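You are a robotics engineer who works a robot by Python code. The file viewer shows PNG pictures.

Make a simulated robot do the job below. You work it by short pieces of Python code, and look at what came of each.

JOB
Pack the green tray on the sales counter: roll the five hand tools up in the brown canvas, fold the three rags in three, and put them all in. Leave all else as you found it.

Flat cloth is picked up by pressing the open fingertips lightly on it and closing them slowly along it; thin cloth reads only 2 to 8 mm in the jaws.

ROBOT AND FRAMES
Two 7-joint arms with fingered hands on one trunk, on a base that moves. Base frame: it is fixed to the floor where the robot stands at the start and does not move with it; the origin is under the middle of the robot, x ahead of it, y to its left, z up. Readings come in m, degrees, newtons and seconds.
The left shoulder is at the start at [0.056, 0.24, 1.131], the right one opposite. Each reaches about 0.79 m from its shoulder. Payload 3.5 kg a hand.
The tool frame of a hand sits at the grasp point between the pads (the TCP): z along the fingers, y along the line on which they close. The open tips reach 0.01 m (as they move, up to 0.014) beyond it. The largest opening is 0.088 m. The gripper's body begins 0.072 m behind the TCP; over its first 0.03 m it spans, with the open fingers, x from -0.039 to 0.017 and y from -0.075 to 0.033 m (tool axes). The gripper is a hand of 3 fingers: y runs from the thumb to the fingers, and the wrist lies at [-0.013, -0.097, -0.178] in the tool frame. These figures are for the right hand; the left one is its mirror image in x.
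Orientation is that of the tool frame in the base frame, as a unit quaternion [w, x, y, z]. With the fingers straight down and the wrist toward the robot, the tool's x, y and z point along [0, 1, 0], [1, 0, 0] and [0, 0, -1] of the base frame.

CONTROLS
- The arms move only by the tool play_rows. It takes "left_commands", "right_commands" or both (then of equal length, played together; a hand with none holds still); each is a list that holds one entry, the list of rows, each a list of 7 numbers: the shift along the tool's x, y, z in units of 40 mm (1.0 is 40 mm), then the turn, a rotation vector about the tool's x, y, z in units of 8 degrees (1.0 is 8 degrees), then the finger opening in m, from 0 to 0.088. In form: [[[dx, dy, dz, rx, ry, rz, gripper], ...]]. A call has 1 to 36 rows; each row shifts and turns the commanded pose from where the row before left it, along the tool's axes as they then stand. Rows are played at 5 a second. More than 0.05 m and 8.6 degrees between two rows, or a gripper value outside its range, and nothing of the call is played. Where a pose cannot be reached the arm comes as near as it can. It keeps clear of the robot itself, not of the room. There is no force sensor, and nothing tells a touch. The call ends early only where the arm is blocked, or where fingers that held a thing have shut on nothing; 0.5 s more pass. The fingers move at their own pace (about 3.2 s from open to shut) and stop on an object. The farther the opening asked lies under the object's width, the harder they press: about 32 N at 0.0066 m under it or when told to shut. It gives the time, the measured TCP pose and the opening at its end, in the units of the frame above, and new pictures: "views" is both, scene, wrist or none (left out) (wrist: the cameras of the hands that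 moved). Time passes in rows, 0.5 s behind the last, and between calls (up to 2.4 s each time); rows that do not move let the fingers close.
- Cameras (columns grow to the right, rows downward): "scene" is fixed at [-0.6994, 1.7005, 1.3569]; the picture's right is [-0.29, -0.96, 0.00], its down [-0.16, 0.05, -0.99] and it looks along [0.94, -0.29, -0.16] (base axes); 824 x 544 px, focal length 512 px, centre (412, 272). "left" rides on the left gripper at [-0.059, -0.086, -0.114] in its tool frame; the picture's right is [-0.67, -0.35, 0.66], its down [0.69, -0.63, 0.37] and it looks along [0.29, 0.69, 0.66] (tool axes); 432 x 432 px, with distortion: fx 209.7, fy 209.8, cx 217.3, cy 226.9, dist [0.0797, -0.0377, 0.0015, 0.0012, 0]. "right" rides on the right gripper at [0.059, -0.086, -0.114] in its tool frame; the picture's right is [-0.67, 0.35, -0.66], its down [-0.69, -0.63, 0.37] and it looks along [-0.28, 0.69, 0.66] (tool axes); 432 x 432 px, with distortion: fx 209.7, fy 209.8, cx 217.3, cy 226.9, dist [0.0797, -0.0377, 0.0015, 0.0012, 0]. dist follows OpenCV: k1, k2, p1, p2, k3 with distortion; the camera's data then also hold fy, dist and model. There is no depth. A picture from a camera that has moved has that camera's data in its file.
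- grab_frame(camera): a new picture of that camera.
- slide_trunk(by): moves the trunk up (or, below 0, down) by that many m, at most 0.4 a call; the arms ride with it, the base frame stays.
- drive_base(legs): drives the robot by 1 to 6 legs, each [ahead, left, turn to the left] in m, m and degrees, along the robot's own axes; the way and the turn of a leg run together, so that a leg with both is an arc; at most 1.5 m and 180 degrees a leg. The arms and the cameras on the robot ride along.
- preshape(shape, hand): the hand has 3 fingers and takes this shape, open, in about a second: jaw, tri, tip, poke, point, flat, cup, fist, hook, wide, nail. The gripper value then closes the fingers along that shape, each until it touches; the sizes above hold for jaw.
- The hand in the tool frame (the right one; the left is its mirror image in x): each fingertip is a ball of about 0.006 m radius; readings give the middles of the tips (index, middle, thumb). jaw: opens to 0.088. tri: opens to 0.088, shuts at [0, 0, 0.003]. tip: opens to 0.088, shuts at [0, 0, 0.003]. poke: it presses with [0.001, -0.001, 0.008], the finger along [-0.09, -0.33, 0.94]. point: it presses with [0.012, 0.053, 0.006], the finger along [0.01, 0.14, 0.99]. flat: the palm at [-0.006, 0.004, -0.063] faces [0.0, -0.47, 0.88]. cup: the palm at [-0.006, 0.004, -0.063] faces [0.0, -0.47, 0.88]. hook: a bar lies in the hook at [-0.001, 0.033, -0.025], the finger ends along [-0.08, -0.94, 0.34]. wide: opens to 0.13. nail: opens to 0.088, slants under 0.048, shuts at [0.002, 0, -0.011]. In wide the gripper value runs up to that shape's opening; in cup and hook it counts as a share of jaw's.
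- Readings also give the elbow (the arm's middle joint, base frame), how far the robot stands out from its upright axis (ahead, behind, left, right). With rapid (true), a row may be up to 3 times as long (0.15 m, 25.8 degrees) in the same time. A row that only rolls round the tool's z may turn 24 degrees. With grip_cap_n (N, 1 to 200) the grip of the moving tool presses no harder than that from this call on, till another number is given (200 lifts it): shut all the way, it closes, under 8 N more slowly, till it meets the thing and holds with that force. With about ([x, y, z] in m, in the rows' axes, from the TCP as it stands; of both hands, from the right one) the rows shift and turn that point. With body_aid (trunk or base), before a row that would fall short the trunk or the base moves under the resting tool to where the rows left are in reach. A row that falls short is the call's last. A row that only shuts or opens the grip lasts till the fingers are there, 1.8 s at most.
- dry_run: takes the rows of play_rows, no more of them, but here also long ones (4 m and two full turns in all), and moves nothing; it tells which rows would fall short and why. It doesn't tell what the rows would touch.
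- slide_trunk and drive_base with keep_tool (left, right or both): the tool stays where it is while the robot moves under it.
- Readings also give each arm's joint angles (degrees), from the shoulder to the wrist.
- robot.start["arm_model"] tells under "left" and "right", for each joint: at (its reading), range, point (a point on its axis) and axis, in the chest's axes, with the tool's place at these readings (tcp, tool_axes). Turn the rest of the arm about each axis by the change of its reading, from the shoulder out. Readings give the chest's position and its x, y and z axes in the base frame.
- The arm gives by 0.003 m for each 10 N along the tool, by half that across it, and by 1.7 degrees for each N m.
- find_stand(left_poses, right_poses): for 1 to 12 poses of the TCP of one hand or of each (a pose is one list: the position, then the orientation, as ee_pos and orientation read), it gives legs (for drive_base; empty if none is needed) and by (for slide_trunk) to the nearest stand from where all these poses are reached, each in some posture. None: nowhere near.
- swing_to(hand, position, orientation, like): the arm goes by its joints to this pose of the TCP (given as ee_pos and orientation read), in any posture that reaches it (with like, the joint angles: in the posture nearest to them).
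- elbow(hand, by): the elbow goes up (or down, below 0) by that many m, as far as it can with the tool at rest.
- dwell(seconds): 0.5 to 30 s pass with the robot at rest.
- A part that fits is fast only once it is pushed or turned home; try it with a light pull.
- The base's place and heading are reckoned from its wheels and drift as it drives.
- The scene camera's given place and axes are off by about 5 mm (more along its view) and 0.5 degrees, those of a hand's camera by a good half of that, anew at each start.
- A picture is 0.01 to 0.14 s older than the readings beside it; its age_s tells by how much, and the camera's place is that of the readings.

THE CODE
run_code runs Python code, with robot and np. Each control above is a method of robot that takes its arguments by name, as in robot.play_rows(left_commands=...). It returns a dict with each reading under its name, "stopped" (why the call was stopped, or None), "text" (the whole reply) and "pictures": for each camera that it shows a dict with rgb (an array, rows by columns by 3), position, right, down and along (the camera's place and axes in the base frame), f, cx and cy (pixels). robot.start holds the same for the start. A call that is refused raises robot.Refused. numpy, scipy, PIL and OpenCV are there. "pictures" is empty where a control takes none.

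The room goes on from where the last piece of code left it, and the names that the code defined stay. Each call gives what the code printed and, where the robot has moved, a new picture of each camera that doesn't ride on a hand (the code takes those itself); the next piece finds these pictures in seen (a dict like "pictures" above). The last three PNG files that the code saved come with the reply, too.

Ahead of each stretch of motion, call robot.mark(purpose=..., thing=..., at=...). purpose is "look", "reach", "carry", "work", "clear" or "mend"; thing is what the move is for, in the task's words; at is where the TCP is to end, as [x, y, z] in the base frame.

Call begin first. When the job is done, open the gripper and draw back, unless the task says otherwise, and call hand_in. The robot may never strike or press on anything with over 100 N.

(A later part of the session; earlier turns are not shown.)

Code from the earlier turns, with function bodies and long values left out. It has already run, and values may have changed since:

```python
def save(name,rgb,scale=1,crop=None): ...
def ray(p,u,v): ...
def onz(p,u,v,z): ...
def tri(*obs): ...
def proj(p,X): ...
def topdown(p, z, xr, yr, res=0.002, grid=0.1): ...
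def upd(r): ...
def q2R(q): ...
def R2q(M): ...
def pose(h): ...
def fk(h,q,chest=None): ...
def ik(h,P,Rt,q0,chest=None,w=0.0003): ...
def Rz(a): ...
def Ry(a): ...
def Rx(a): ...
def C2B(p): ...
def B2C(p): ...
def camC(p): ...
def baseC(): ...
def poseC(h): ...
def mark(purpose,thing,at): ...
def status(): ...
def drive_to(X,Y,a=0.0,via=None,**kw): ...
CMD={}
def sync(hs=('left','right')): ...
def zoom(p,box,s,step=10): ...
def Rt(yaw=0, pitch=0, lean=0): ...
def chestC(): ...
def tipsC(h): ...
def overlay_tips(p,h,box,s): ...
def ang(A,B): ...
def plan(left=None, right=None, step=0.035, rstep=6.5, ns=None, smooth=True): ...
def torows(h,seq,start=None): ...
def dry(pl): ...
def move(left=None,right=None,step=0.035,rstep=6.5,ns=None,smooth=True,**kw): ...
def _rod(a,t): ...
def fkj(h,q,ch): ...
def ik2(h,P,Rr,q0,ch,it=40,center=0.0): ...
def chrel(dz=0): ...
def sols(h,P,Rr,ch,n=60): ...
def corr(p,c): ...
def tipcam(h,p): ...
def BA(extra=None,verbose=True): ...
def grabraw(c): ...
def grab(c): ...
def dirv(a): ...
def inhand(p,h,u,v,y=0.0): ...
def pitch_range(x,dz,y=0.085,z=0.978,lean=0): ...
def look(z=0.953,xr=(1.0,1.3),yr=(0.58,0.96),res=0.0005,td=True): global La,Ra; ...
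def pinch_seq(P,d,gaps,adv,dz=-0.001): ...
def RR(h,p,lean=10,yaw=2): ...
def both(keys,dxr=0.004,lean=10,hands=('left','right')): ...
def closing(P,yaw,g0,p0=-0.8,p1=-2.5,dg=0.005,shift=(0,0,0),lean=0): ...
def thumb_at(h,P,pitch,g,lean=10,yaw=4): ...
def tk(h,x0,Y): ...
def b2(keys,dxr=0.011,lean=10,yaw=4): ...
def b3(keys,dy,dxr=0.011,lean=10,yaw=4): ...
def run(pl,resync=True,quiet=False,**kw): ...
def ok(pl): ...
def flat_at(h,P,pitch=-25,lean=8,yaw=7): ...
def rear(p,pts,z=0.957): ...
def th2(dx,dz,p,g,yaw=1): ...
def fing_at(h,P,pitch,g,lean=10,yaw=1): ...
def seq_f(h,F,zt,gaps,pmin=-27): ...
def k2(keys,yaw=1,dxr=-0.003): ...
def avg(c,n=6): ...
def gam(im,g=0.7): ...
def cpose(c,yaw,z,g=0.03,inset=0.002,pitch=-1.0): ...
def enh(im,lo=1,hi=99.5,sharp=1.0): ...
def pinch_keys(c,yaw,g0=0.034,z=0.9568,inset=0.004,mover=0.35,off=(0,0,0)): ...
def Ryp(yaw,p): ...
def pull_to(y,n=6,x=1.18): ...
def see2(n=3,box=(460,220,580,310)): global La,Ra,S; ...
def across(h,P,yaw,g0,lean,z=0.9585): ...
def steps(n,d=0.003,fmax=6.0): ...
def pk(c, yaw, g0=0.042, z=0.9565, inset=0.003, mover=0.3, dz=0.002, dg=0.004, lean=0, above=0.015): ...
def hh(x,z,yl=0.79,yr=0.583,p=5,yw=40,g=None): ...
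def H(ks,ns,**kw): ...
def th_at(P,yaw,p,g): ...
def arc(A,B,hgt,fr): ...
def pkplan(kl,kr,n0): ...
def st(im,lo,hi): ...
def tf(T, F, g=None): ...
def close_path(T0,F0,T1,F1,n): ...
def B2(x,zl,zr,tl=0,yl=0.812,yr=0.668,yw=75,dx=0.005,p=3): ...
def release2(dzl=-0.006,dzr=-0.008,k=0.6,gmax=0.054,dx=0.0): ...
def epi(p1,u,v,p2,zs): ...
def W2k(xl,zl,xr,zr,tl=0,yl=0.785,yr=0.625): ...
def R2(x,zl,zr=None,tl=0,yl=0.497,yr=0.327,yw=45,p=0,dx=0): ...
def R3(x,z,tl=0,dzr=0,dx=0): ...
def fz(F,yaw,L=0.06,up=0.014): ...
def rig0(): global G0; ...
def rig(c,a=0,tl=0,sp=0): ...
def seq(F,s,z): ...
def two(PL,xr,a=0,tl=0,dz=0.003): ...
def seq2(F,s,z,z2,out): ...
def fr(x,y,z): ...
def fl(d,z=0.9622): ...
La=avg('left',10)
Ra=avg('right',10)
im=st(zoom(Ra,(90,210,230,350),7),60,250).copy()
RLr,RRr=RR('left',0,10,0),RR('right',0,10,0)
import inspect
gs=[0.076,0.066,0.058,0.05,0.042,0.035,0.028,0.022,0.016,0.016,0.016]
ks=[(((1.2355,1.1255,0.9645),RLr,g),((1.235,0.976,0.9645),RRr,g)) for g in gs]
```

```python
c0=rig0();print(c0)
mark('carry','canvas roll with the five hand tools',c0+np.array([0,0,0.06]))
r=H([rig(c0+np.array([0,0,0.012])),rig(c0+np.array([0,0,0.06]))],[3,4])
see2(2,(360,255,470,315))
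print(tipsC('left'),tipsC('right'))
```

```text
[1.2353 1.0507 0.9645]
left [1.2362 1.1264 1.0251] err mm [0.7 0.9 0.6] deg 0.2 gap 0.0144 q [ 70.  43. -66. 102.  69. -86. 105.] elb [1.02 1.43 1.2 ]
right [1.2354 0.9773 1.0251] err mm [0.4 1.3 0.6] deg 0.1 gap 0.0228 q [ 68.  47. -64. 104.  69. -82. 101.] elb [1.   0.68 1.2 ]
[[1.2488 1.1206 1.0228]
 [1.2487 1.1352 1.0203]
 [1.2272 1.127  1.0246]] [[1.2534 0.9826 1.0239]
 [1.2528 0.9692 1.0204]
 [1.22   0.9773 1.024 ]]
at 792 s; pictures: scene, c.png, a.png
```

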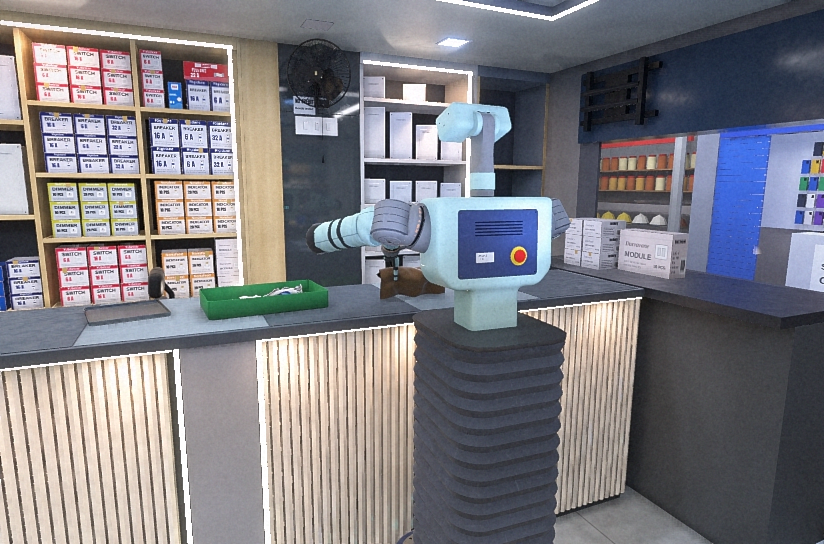

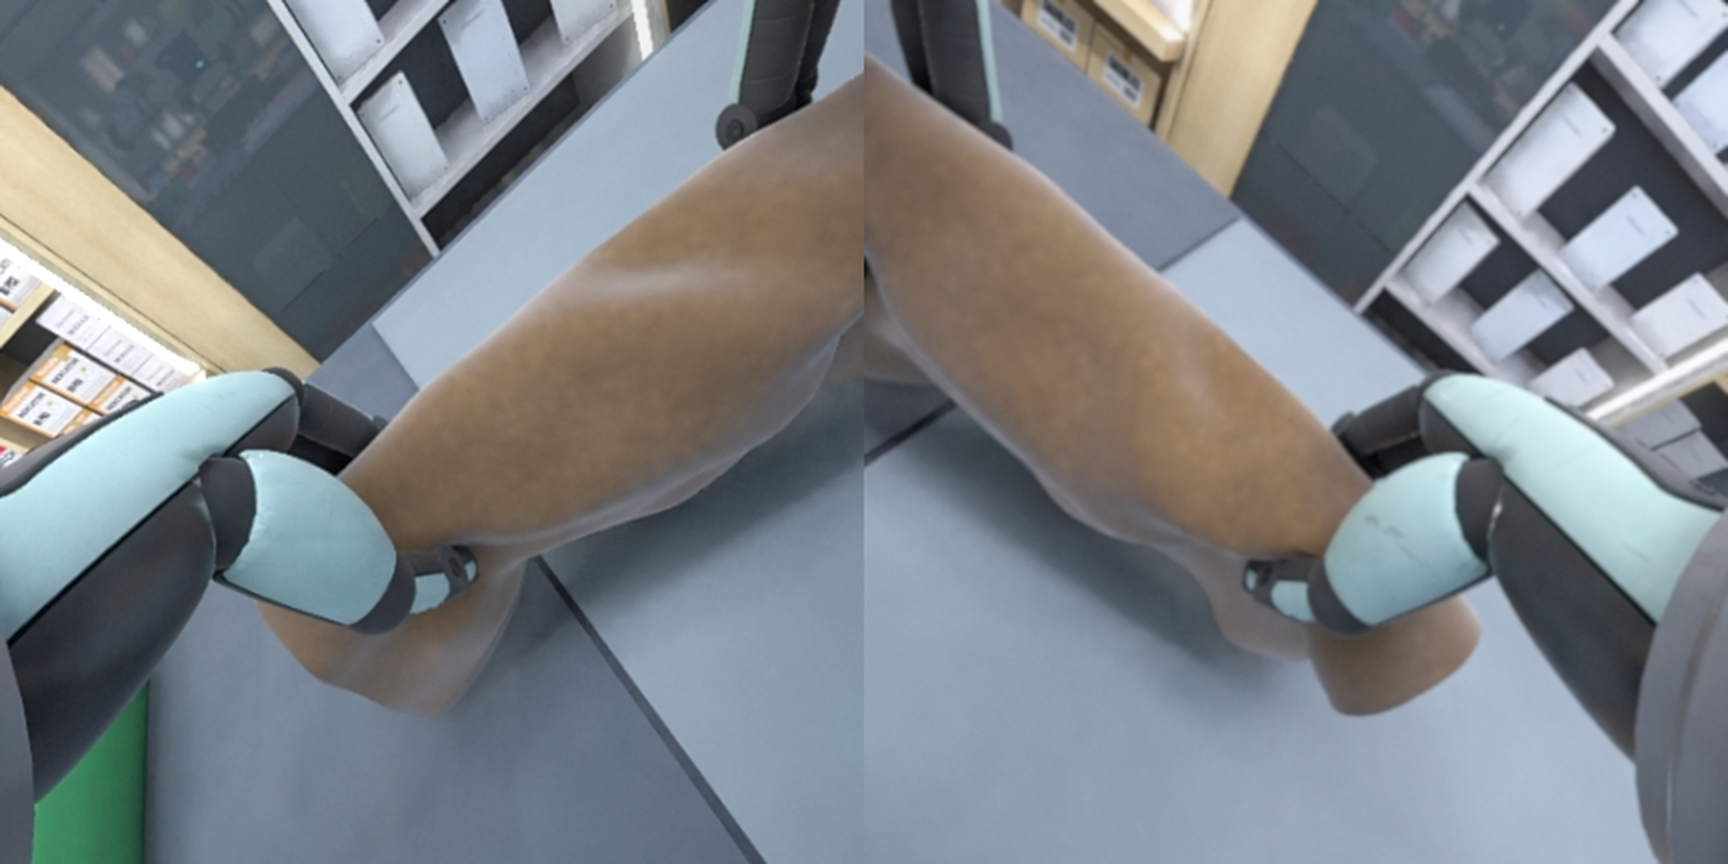

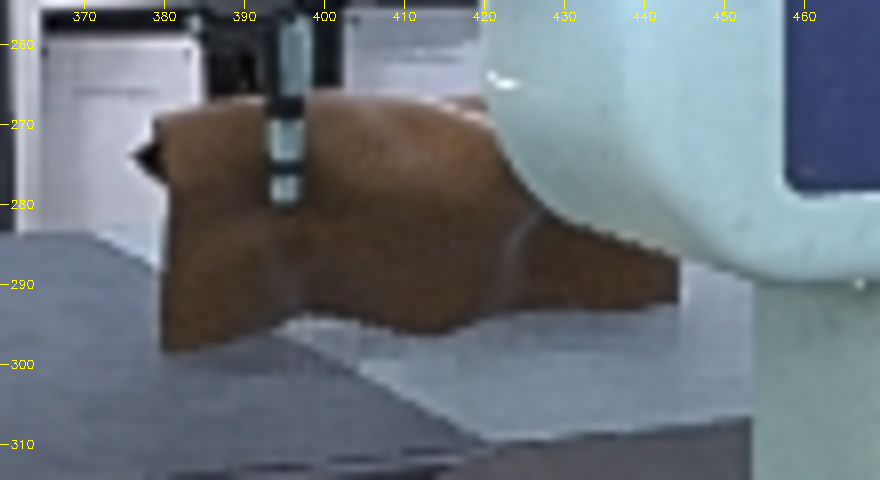

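```python
print([ (j.get('range')) for j in robot.start['arm_model']['left']['joints']] if 'joints' in robot.start['arm_model']['left'] else robot.start['arm_model']['left'].keys())
ks=[rig(c0+np.array([0.01,0,0.15]))]
pl=plan(left=[k[0] for k in ks],right=[k[1] for k in ks],ns=[5]);print(ok(pl))
S=avg('scene',6);save('a.png',zoom(S,(365,255,415,305),16))
```

```text
dict_keys(['at', 'range', 'point', 'axis', 'slides', 'tcp', 'tool_axes'])
True
at 792 s; pictures: scene, a.png
```

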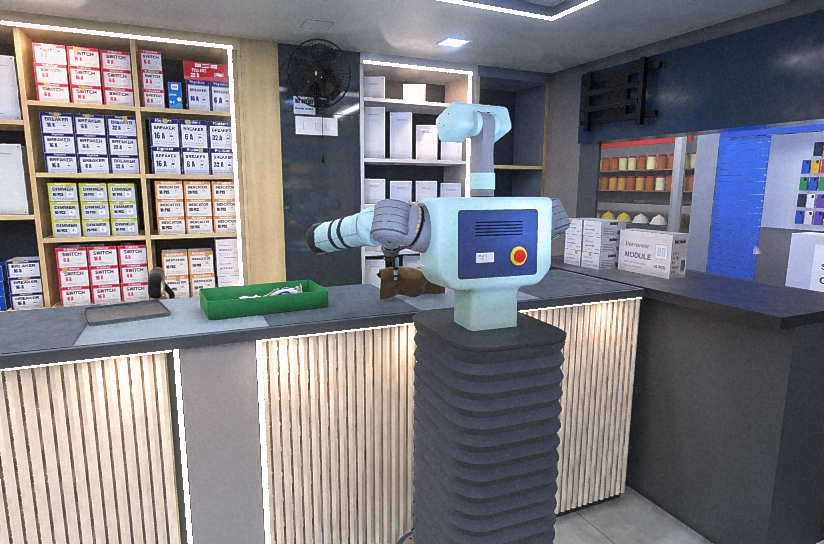

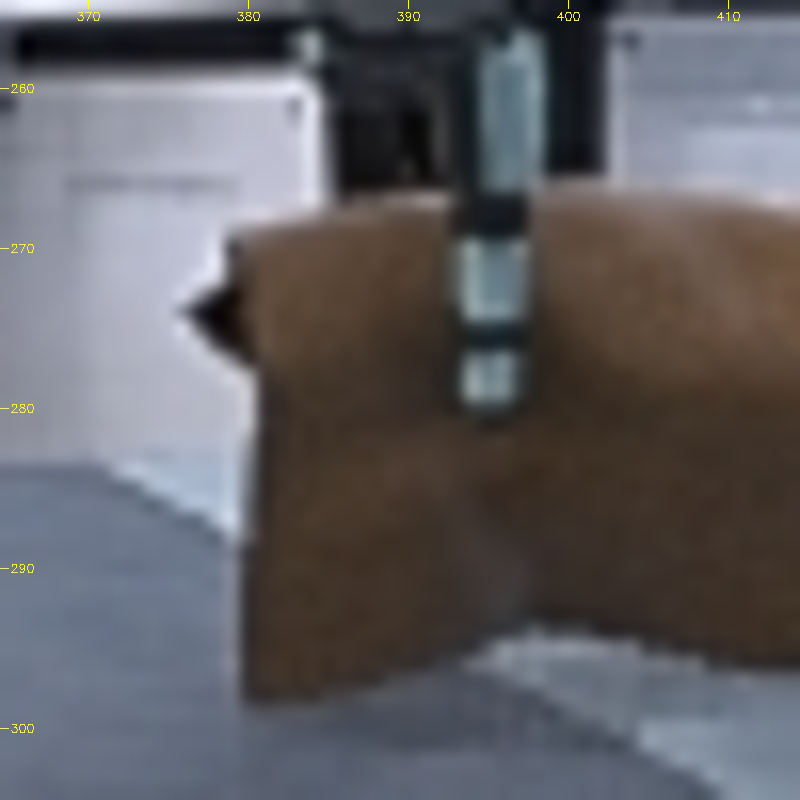

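```python
mark('carry','canvas roll with the five hand tools',(1.25,1.05,1.115))
r=H([rig((1.25,c0[1],1.115))],[6])
see2(2,(360,235,470,315))
print(tipsC('left'),tipsC('right'))
```

```text
left [1.2504 1.1267 1.1158] err mm [0.1 1.2 0.8] deg 0.2 gap 0.0129 q [ 80.  46. -62. 100.  83. -91. 103.] elb [1.03 1.43 1.26]
right [1.2502 0.9773 1.116 ] err mm [0.5 1.3 1. ] deg 0.2 gap 0.0216 q [ 78.  50. -61. 102.  84. -89.  98.] elb [1.01 0.68 1.25]
[[1.2645 1.1215 1.1131]
 [1.2641 1.1363 1.1115]
 [1.2382 1.1273 1.1127]] [[1.267  0.9826 1.115 ]
 [1.2676 0.9693 1.1113]
 [1.2348 0.9773 1.1149]]
at 794 s; pictures: scene, c.png, a.png
```

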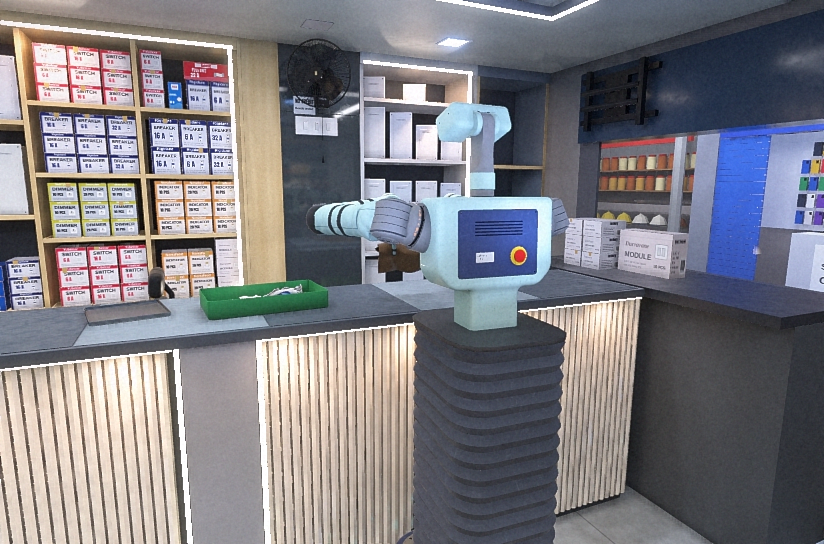

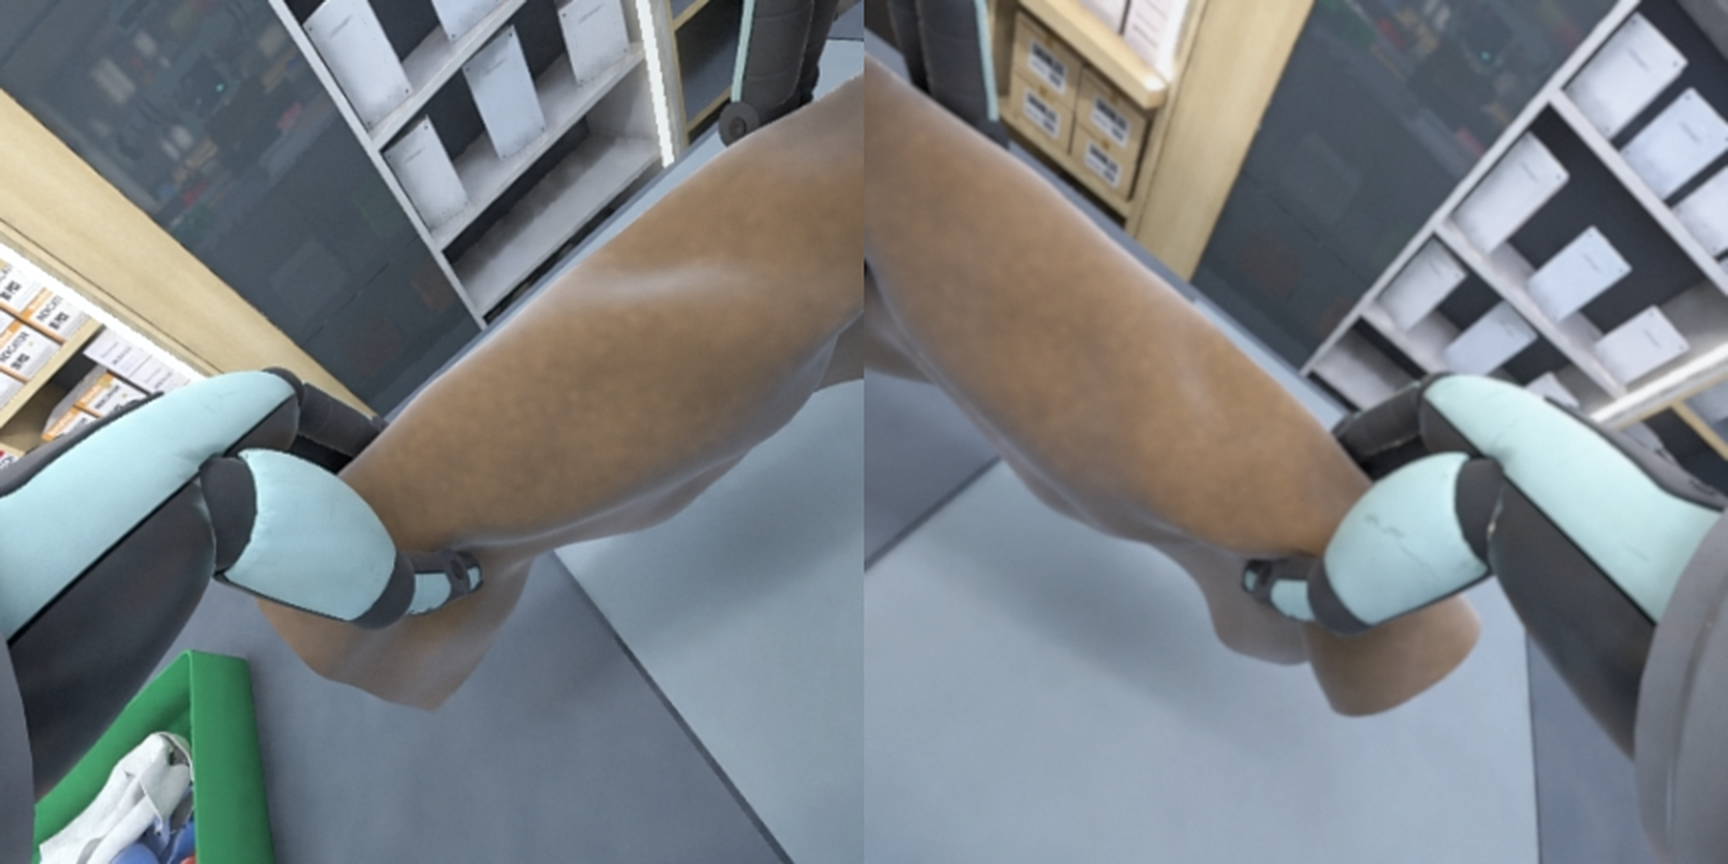

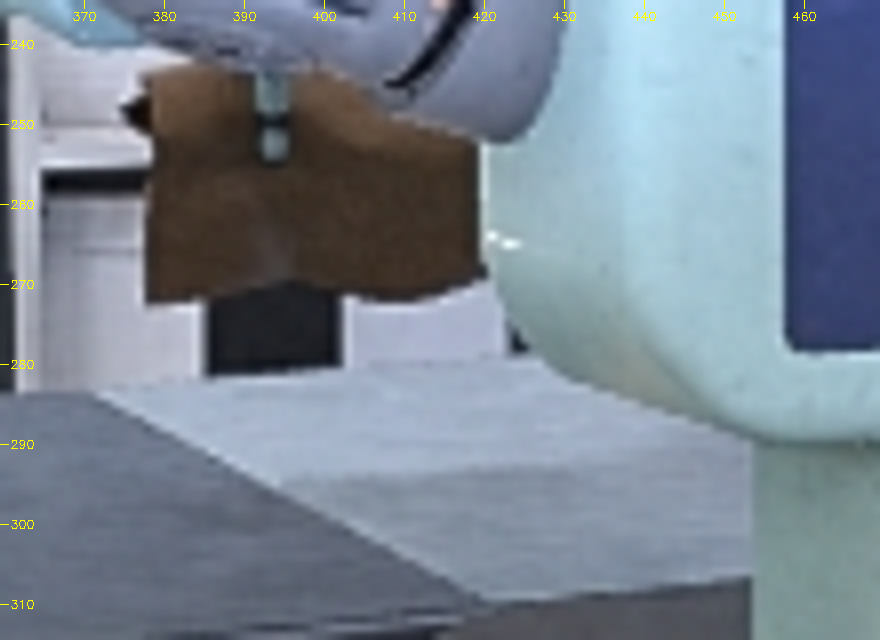

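```python
mark('carry','canvas roll with the five hand tools',(1.25,1.575,1.115))
g={h:CMD[h][2] for h in CMD}
r=drive_to(0.70,1.595,0.0)
print({h:CMD[h][2] for h in CMD},g)
status()
see2(3,(190,215,350,330))
```

```text
{'left': 0.016, 'right': 0.016} {'left': 0.016, 'right': 0.016}
t 812.1 stopped None baseC [ 0.7016  1.5984 -0.65  ] chest [0.6934 1.5993 1.2527] trunk [-0.328, 0.127] out [0.59, 0.26, 0.43, 0.45]
  left [1.2504 1.6563 1.1154] y [ 1. -0. -0.] z [-0.   -0.17 -0.98] gap 0.0129 [80.0, 45.8, -62.4, 100.3, 83.4, -91.1, 102.6] elb [1.027 1.957 1.258]
  right [1.2497 1.5065 1.1155] y [1. 0. 0.] z [ 0.    0.17 -0.98] gap 0.0216 [77.7, 49.6, -60.6, 102.0, 83.5, -88.9, 98.4] elb [1.01  1.213 1.255]
at 812 s; pictures: scene, c.png, a.png
```

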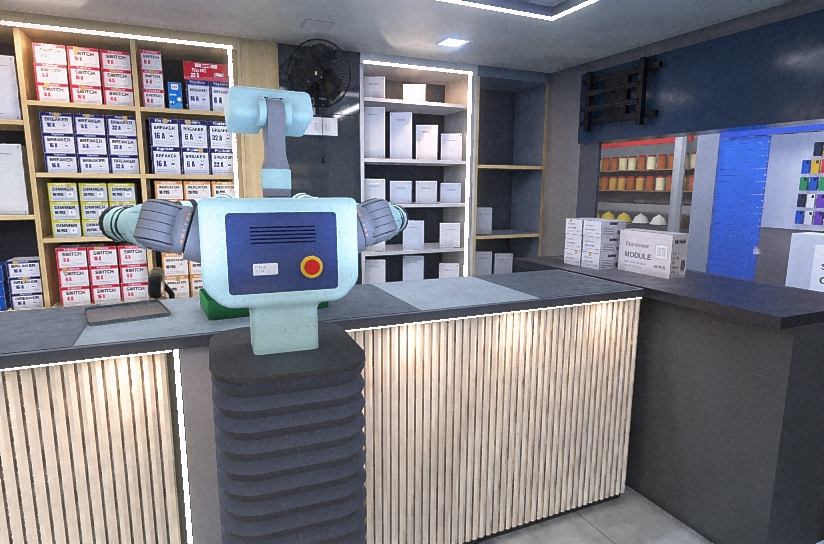

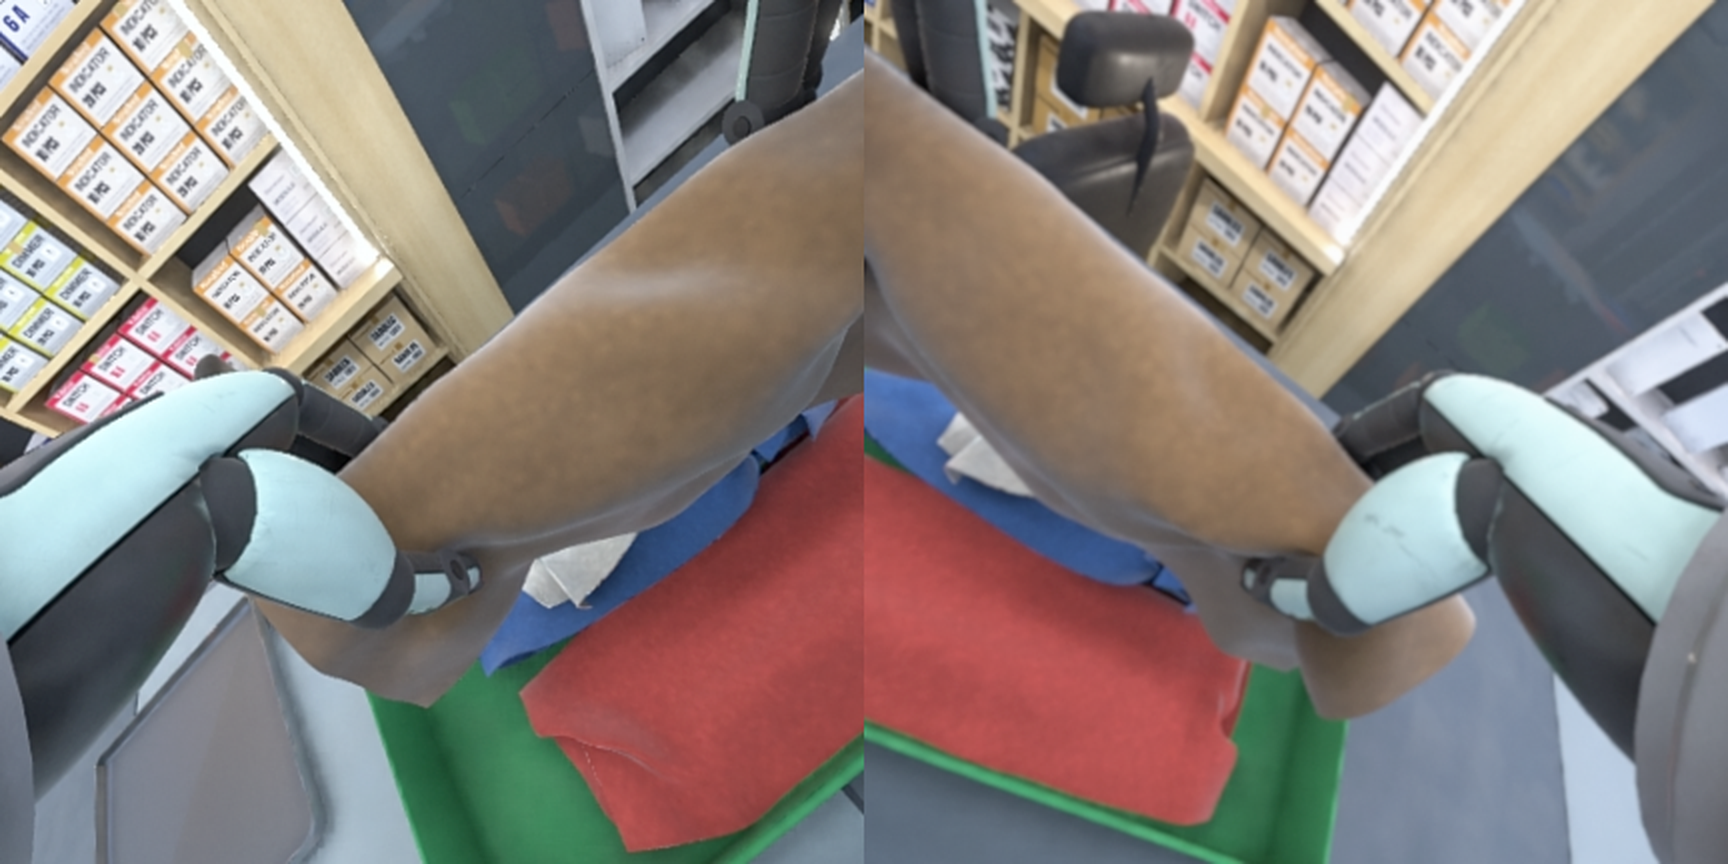

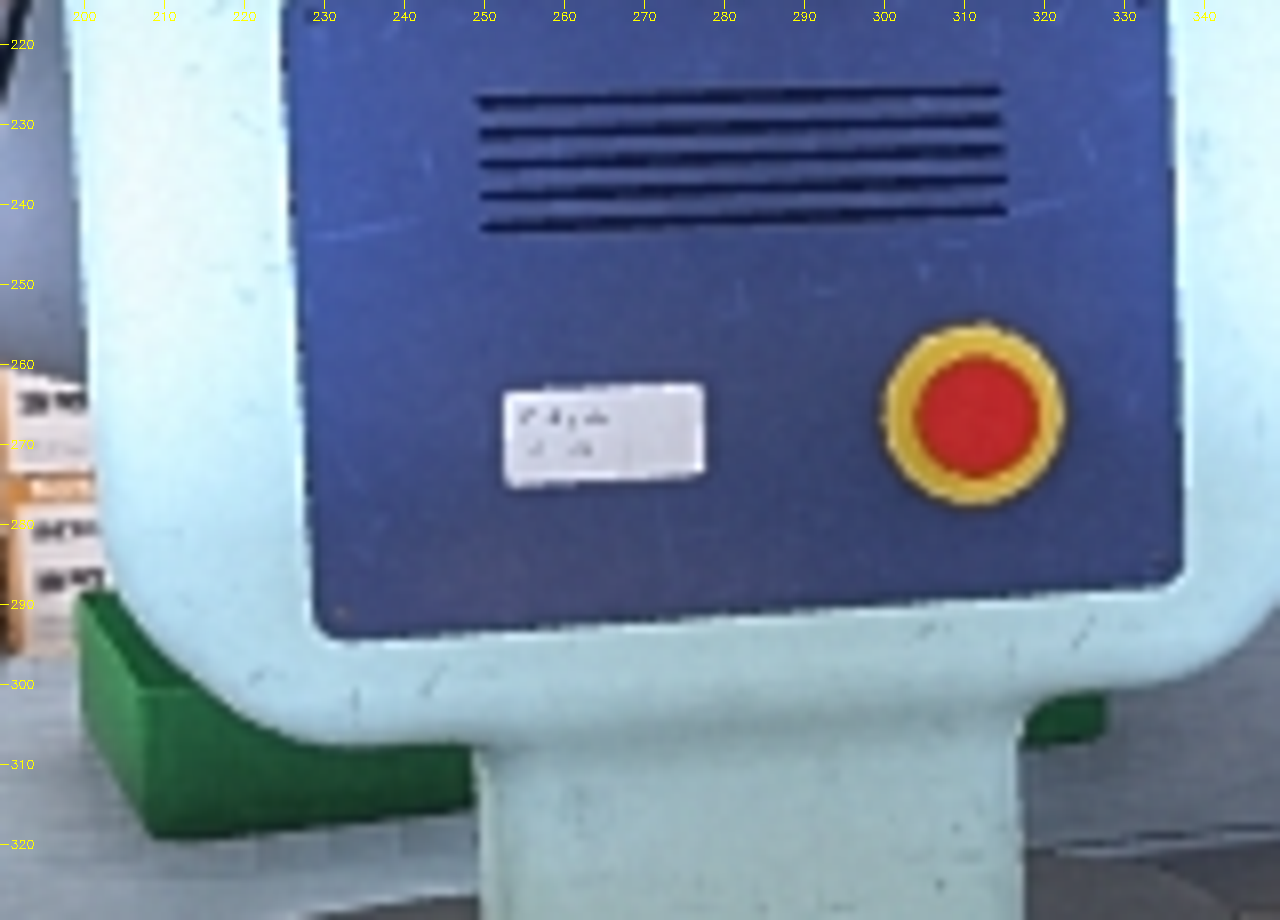

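```python
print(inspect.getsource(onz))
for nm,P,pts in (('L',La,[(368,690),(395,775),(425,860),(730,858),(800,795),(860,745)]),('R',Ra,[(0,728),(1000-864,772),(1150-864,835),(1346-864,725),(1338-864,800),(1332-864,858)])):
    for u,v in pts: print(nm,(u,v),np.round(onz(P,(u/2,v/2),1.008),3))
im=np.hstack([topdown(La,1.008,(1.08,1.42),(1.33,1.83),0.0008,0.05),topdown(Ra,1.008,(1.08,1.42),(1.33,1.83),0.0008,0.05)])
save('b.png',gam(im,0.8),1)
```

```text
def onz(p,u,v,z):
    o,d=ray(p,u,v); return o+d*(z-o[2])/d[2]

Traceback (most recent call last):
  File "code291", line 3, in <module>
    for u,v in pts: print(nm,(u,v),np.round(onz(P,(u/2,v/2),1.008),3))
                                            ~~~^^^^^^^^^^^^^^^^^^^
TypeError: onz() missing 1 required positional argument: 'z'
at 812 s; pictures: none, as the robot has not moved
```

```python
for nm,P,pts in (('L',La,[(368,690),(395,775),(425,860),(730,858),(800,795),(860,745)]),('R',Ra,[(0,728),(1000-864,772),(1150-864,835),(1346-864,725),(1338-864,800),(1332-864,858)])):
    for u,v in pts: print(nm,(u,v),np.round(onz(P,u/2,v/2,1.008),3))
im=np.hstack([topdown(La,1.008,(1.08,1.42),(1.33,1.83),0.0008,0.05),topdown(Ra,1.008,(1.08,1.42),(1.33,1.83),0.0008,0.05)])
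save('b.png',gam(im,0.8),1)
```

```text
L (368, 690) [1.27  1.776 1.008]
L (395, 775) [1.225 1.772 1.008]
L (425, 860) [1.19  1.767 1.008]
L (730, 858) [1.148 1.648 1.008]
L (800, 795) [1.153 1.616 1.008]
L (860, 745) [1.156 1.59  1.008]
R (0, 728) [1.161 1.577 1.008]
R (136, 772) [1.168 1.53  1.008]
R (286, 835) [1.174 1.466 1.008]
R (482, 725) [1.251 1.388 1.008]
R (474, 800) [1.219 1.383 1.008]
R (468, 858) [1.198 1.379 1.008]
at 812 s; pictures: b.png
```

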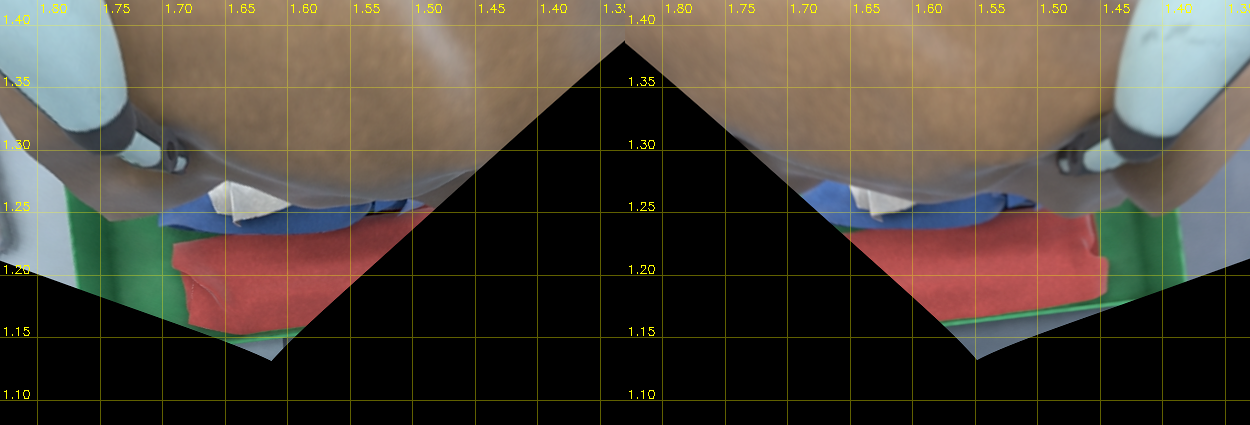

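```python
for nm,P,pts in (('L',La,[(430,707),(300,665),(520,590),(640,530),(780,430),(860,395)]),('R',Ra,[(1215-864,645),(1285-864,670),(1160-864,555),(1050-864,510),(0,370)])):
    for u,v in pts: print(nm,(u,v),np.round(onz(P,u/2,v/2,1.046),3),np.round(onz(P,u/2,v/2,1.06),3))
c1=rig0();print(c1)
def cen(dx,z): 
    return np.array([1.312,1.585,0])+Rz(6.8)@np.array([dx,0,0])+np.array([0,0,z])
ks=[rig(cen(0.035,1.095),5),rig(cen(0.05,1.052),6.8),rig(cen(0.022,1.035),6.8),rig(cen(0.005,1.012),6.8),rig(cen(0,0.99),6.8)]
pl=plan(left=[k[0] for k in ks],right=[k[1] for k in ks],ns=[5,4,3,3,3]);print(ok(pl))
```

```text
L (430, 707) [1.23  1.72  1.046] [1.225 1.712 1.06 ]
L (300, 665) [1.288 1.79  1.046] [1.279 1.777 1.06 ]
L (520, 590) [1.249 1.657 1.046] [1.243 1.654 1.06 ]
L (640, 530) [1.241 1.599 1.046] [1.236 1.6   1.06 ]
L (780, 430) [1.244 1.533 1.046] [1.238 1.539 1.06 ]
L (860, 395) [1.238 1.506 1.046] [1.233 1.515 1.06 ]
R (351, 645) [1.233 1.489 1.046] [1.228 1.493 1.06 ]
R (421, 670) [1.242 1.453 1.046] [1.236 1.46  1.06 ]
R (296, 555) [1.252 1.532 1.046] [1.246 1.533 1.06 ]
R (186, 510) [1.242 1.58  1.046] [1.236 1.577 1.06 ]
R (0, 370) [1.247 1.665 1.046] [1.241 1.656 1.06 ]
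[1.2501 1.5814 1.1155]
True
at 812 s; pictures: scene
```

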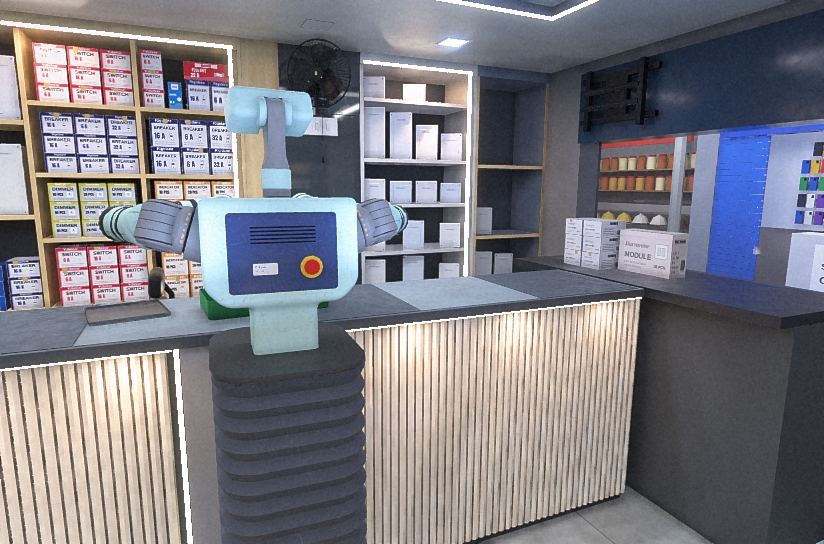

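```python
mark('carry','canvas roll with the five hand tools',cen(0,0.99))
ks=[rig(cen(0.04,1.095),5),rig(cen(0.052,1.056),6.8),rig(cen(0.028,1.036),6.8),rig(cen(0.008,1.014),6.8)]
r=H(ks,[5,4,3,3])
see2(2,None)
```

```text
left [1.3111 1.6595 1.014 ] err mm [-0.3 -0.8  0.1] deg 0.2 gap 0.0129 q [ 72.  36. -65.  81.  68. -80.  98.] elb [1.03 1.92 1.2 ]
right [1.3277 1.511  1.0149] err mm [-0.8 -0.5  0.9] deg 0.1 gap 0.018 q [ 70.  36. -60.  75.  73. -68.  69.] elb [1.02 1.26 1.19]
at 817 s; pictures: scene, c.png
```

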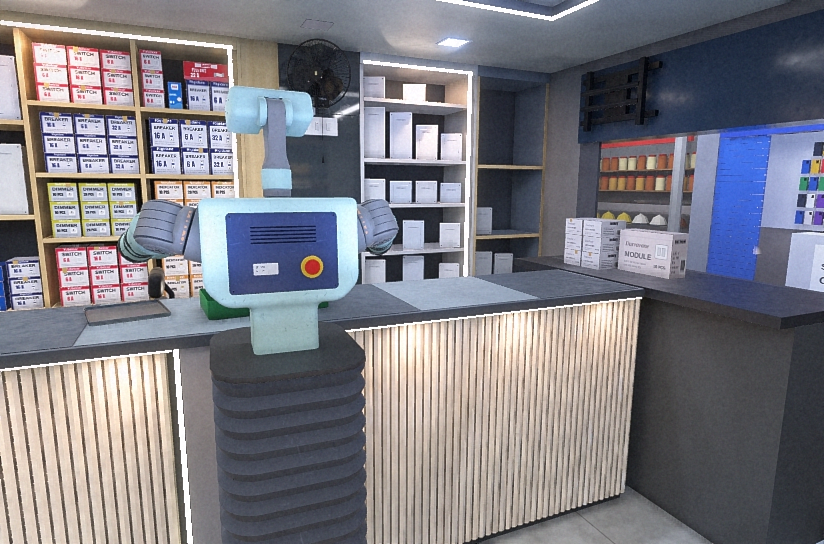

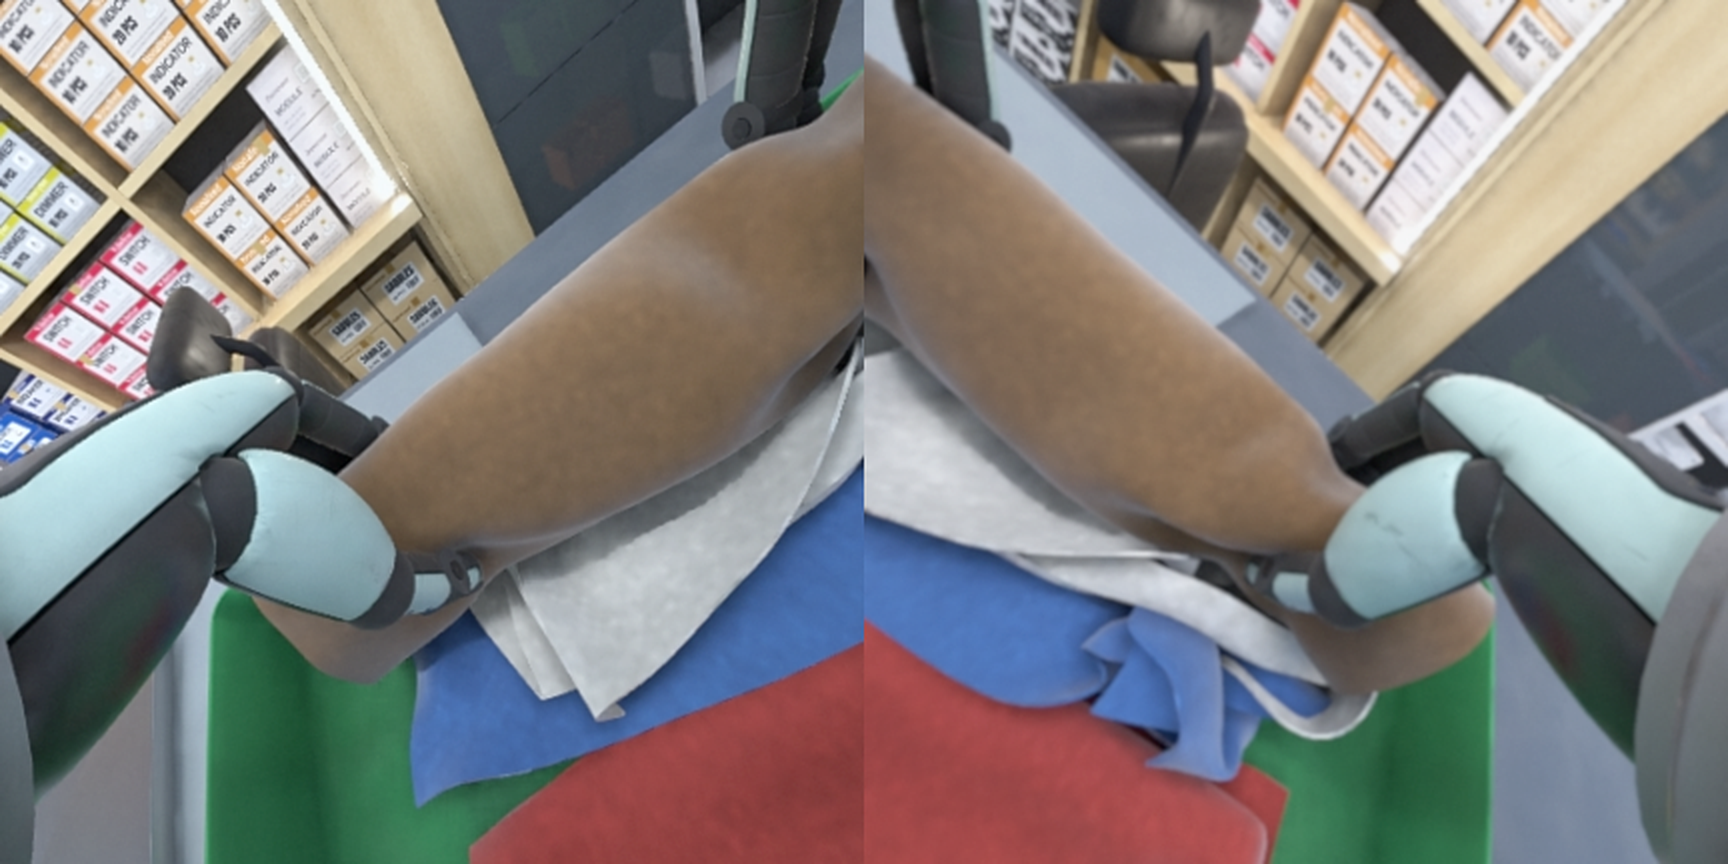

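```python
r=H([rig(cen(0.0,0.999),6.8),rig(cen(-0.004,0.986),6.8)],[2,3])
see2(2,None)
print(tipsC('left'),tipsC('right'))
```

```text
left [1.2989 1.6584 0.9869] err mm [-0.6 -0.5  1. ] deg 0.2 gap 0.0129 q [ 70.  36. -67.  83.  64. -78. 100.] elb [1.03 1.92 1.19]
right [1.3161 1.5096 0.9894] err mm [-0.5 -0.5  3.4] deg 0.2 gap 0.0144 q [ 67.  37. -61.  77.  69. -67.  71.] elb [1.01 1.25 1.18]
[[1.3135 1.6549 0.9842]
 [1.3114 1.6695 0.9825]
 [1.2867 1.6576 0.9838]] [[1.3295 1.5168 0.9871]
 [1.3326 1.5033 0.9847]
 [1.3025 1.5082 0.9866]]
at 818 s; pictures: scene, c.png
```

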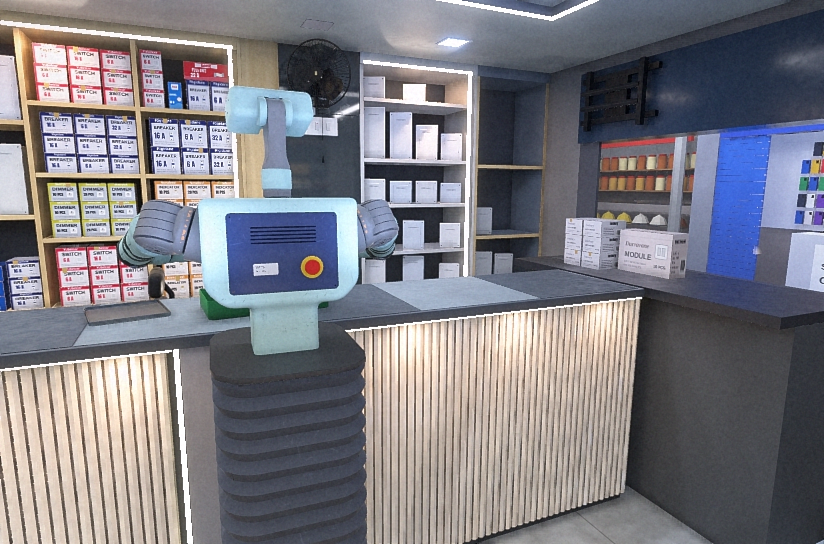

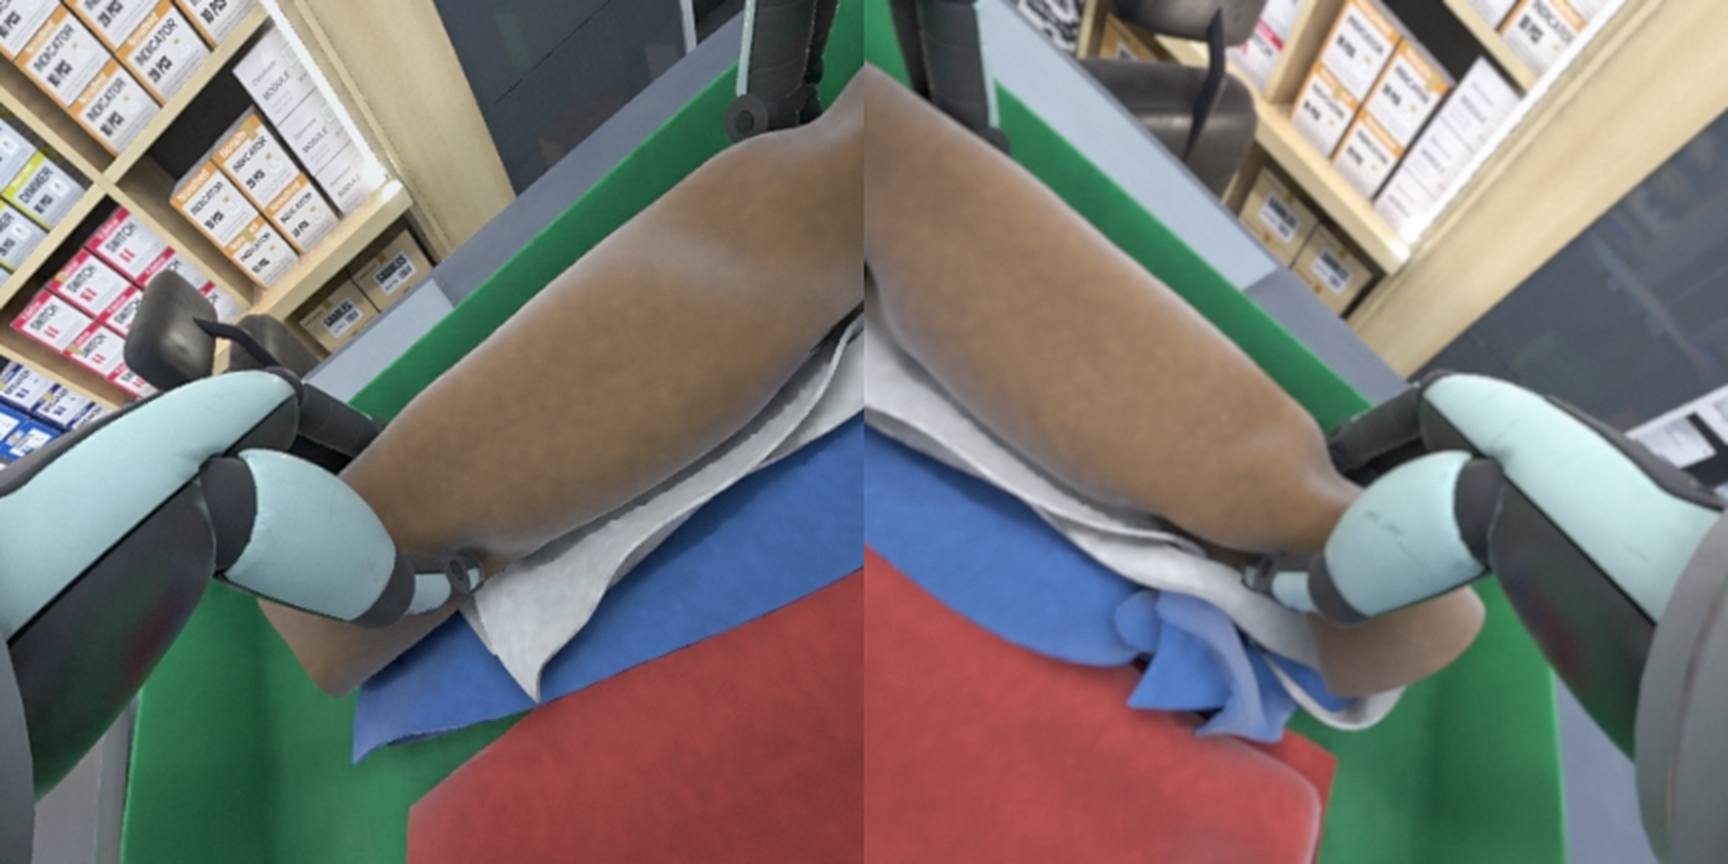

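```python
pL,RLc=CMD['left'][0].copy(),CMD['left'][1].copy();pR,RRc=CMD['right'][0].copy(),CMD['right'][1].copy()
def kk(zl,zr,g): return ((np.r_[pL[:2],zl],RLc,g),(np.r_[pR[:2],zr],RRc,g))
mark('clear','canvas roll with the five hand tools',(1.308,1.585,1.005))
ks=[kk(0.988,0.994,0.016),kk(0.989,0.996,0.028),kk(0.990,0.998,0.040),kk(0.992,1.0,0.052),kk(0.994,1.002,0.064),kk(0.997,1.005,0.074)]
r=H(ks,[1,2,2,2,2,3])
see2(2,None)
print(tipsC('left'),tipsC('right'))
```

```text
left [1.2995 1.6581 0.9973] err mm [ 0.  -0.8  0.3] deg 0.2 gap 0.0744 q [ 71.  36. -67.  84.  66. -79. 100.] elb [1.03 1.93 1.19]
right [1.3154 1.5099 1.0063] err mm [-1.1 -0.2  1.3] deg 0.1 gap 0.075 q [ 69.  38. -62.  79.  71. -68.  72.] elb [1.02 1.25 1.19]
[[1.3427 1.6579 0.995 ]
 [1.3412 1.6714 0.992 ]
 [1.2557 1.6535 0.994 ]] [[1.3576 1.5207 1.0028]
 [1.3579 1.5061 1.0019]
 [1.2711 1.5041 1.0035]]
at 821 s; pictures: scene, c.png
```

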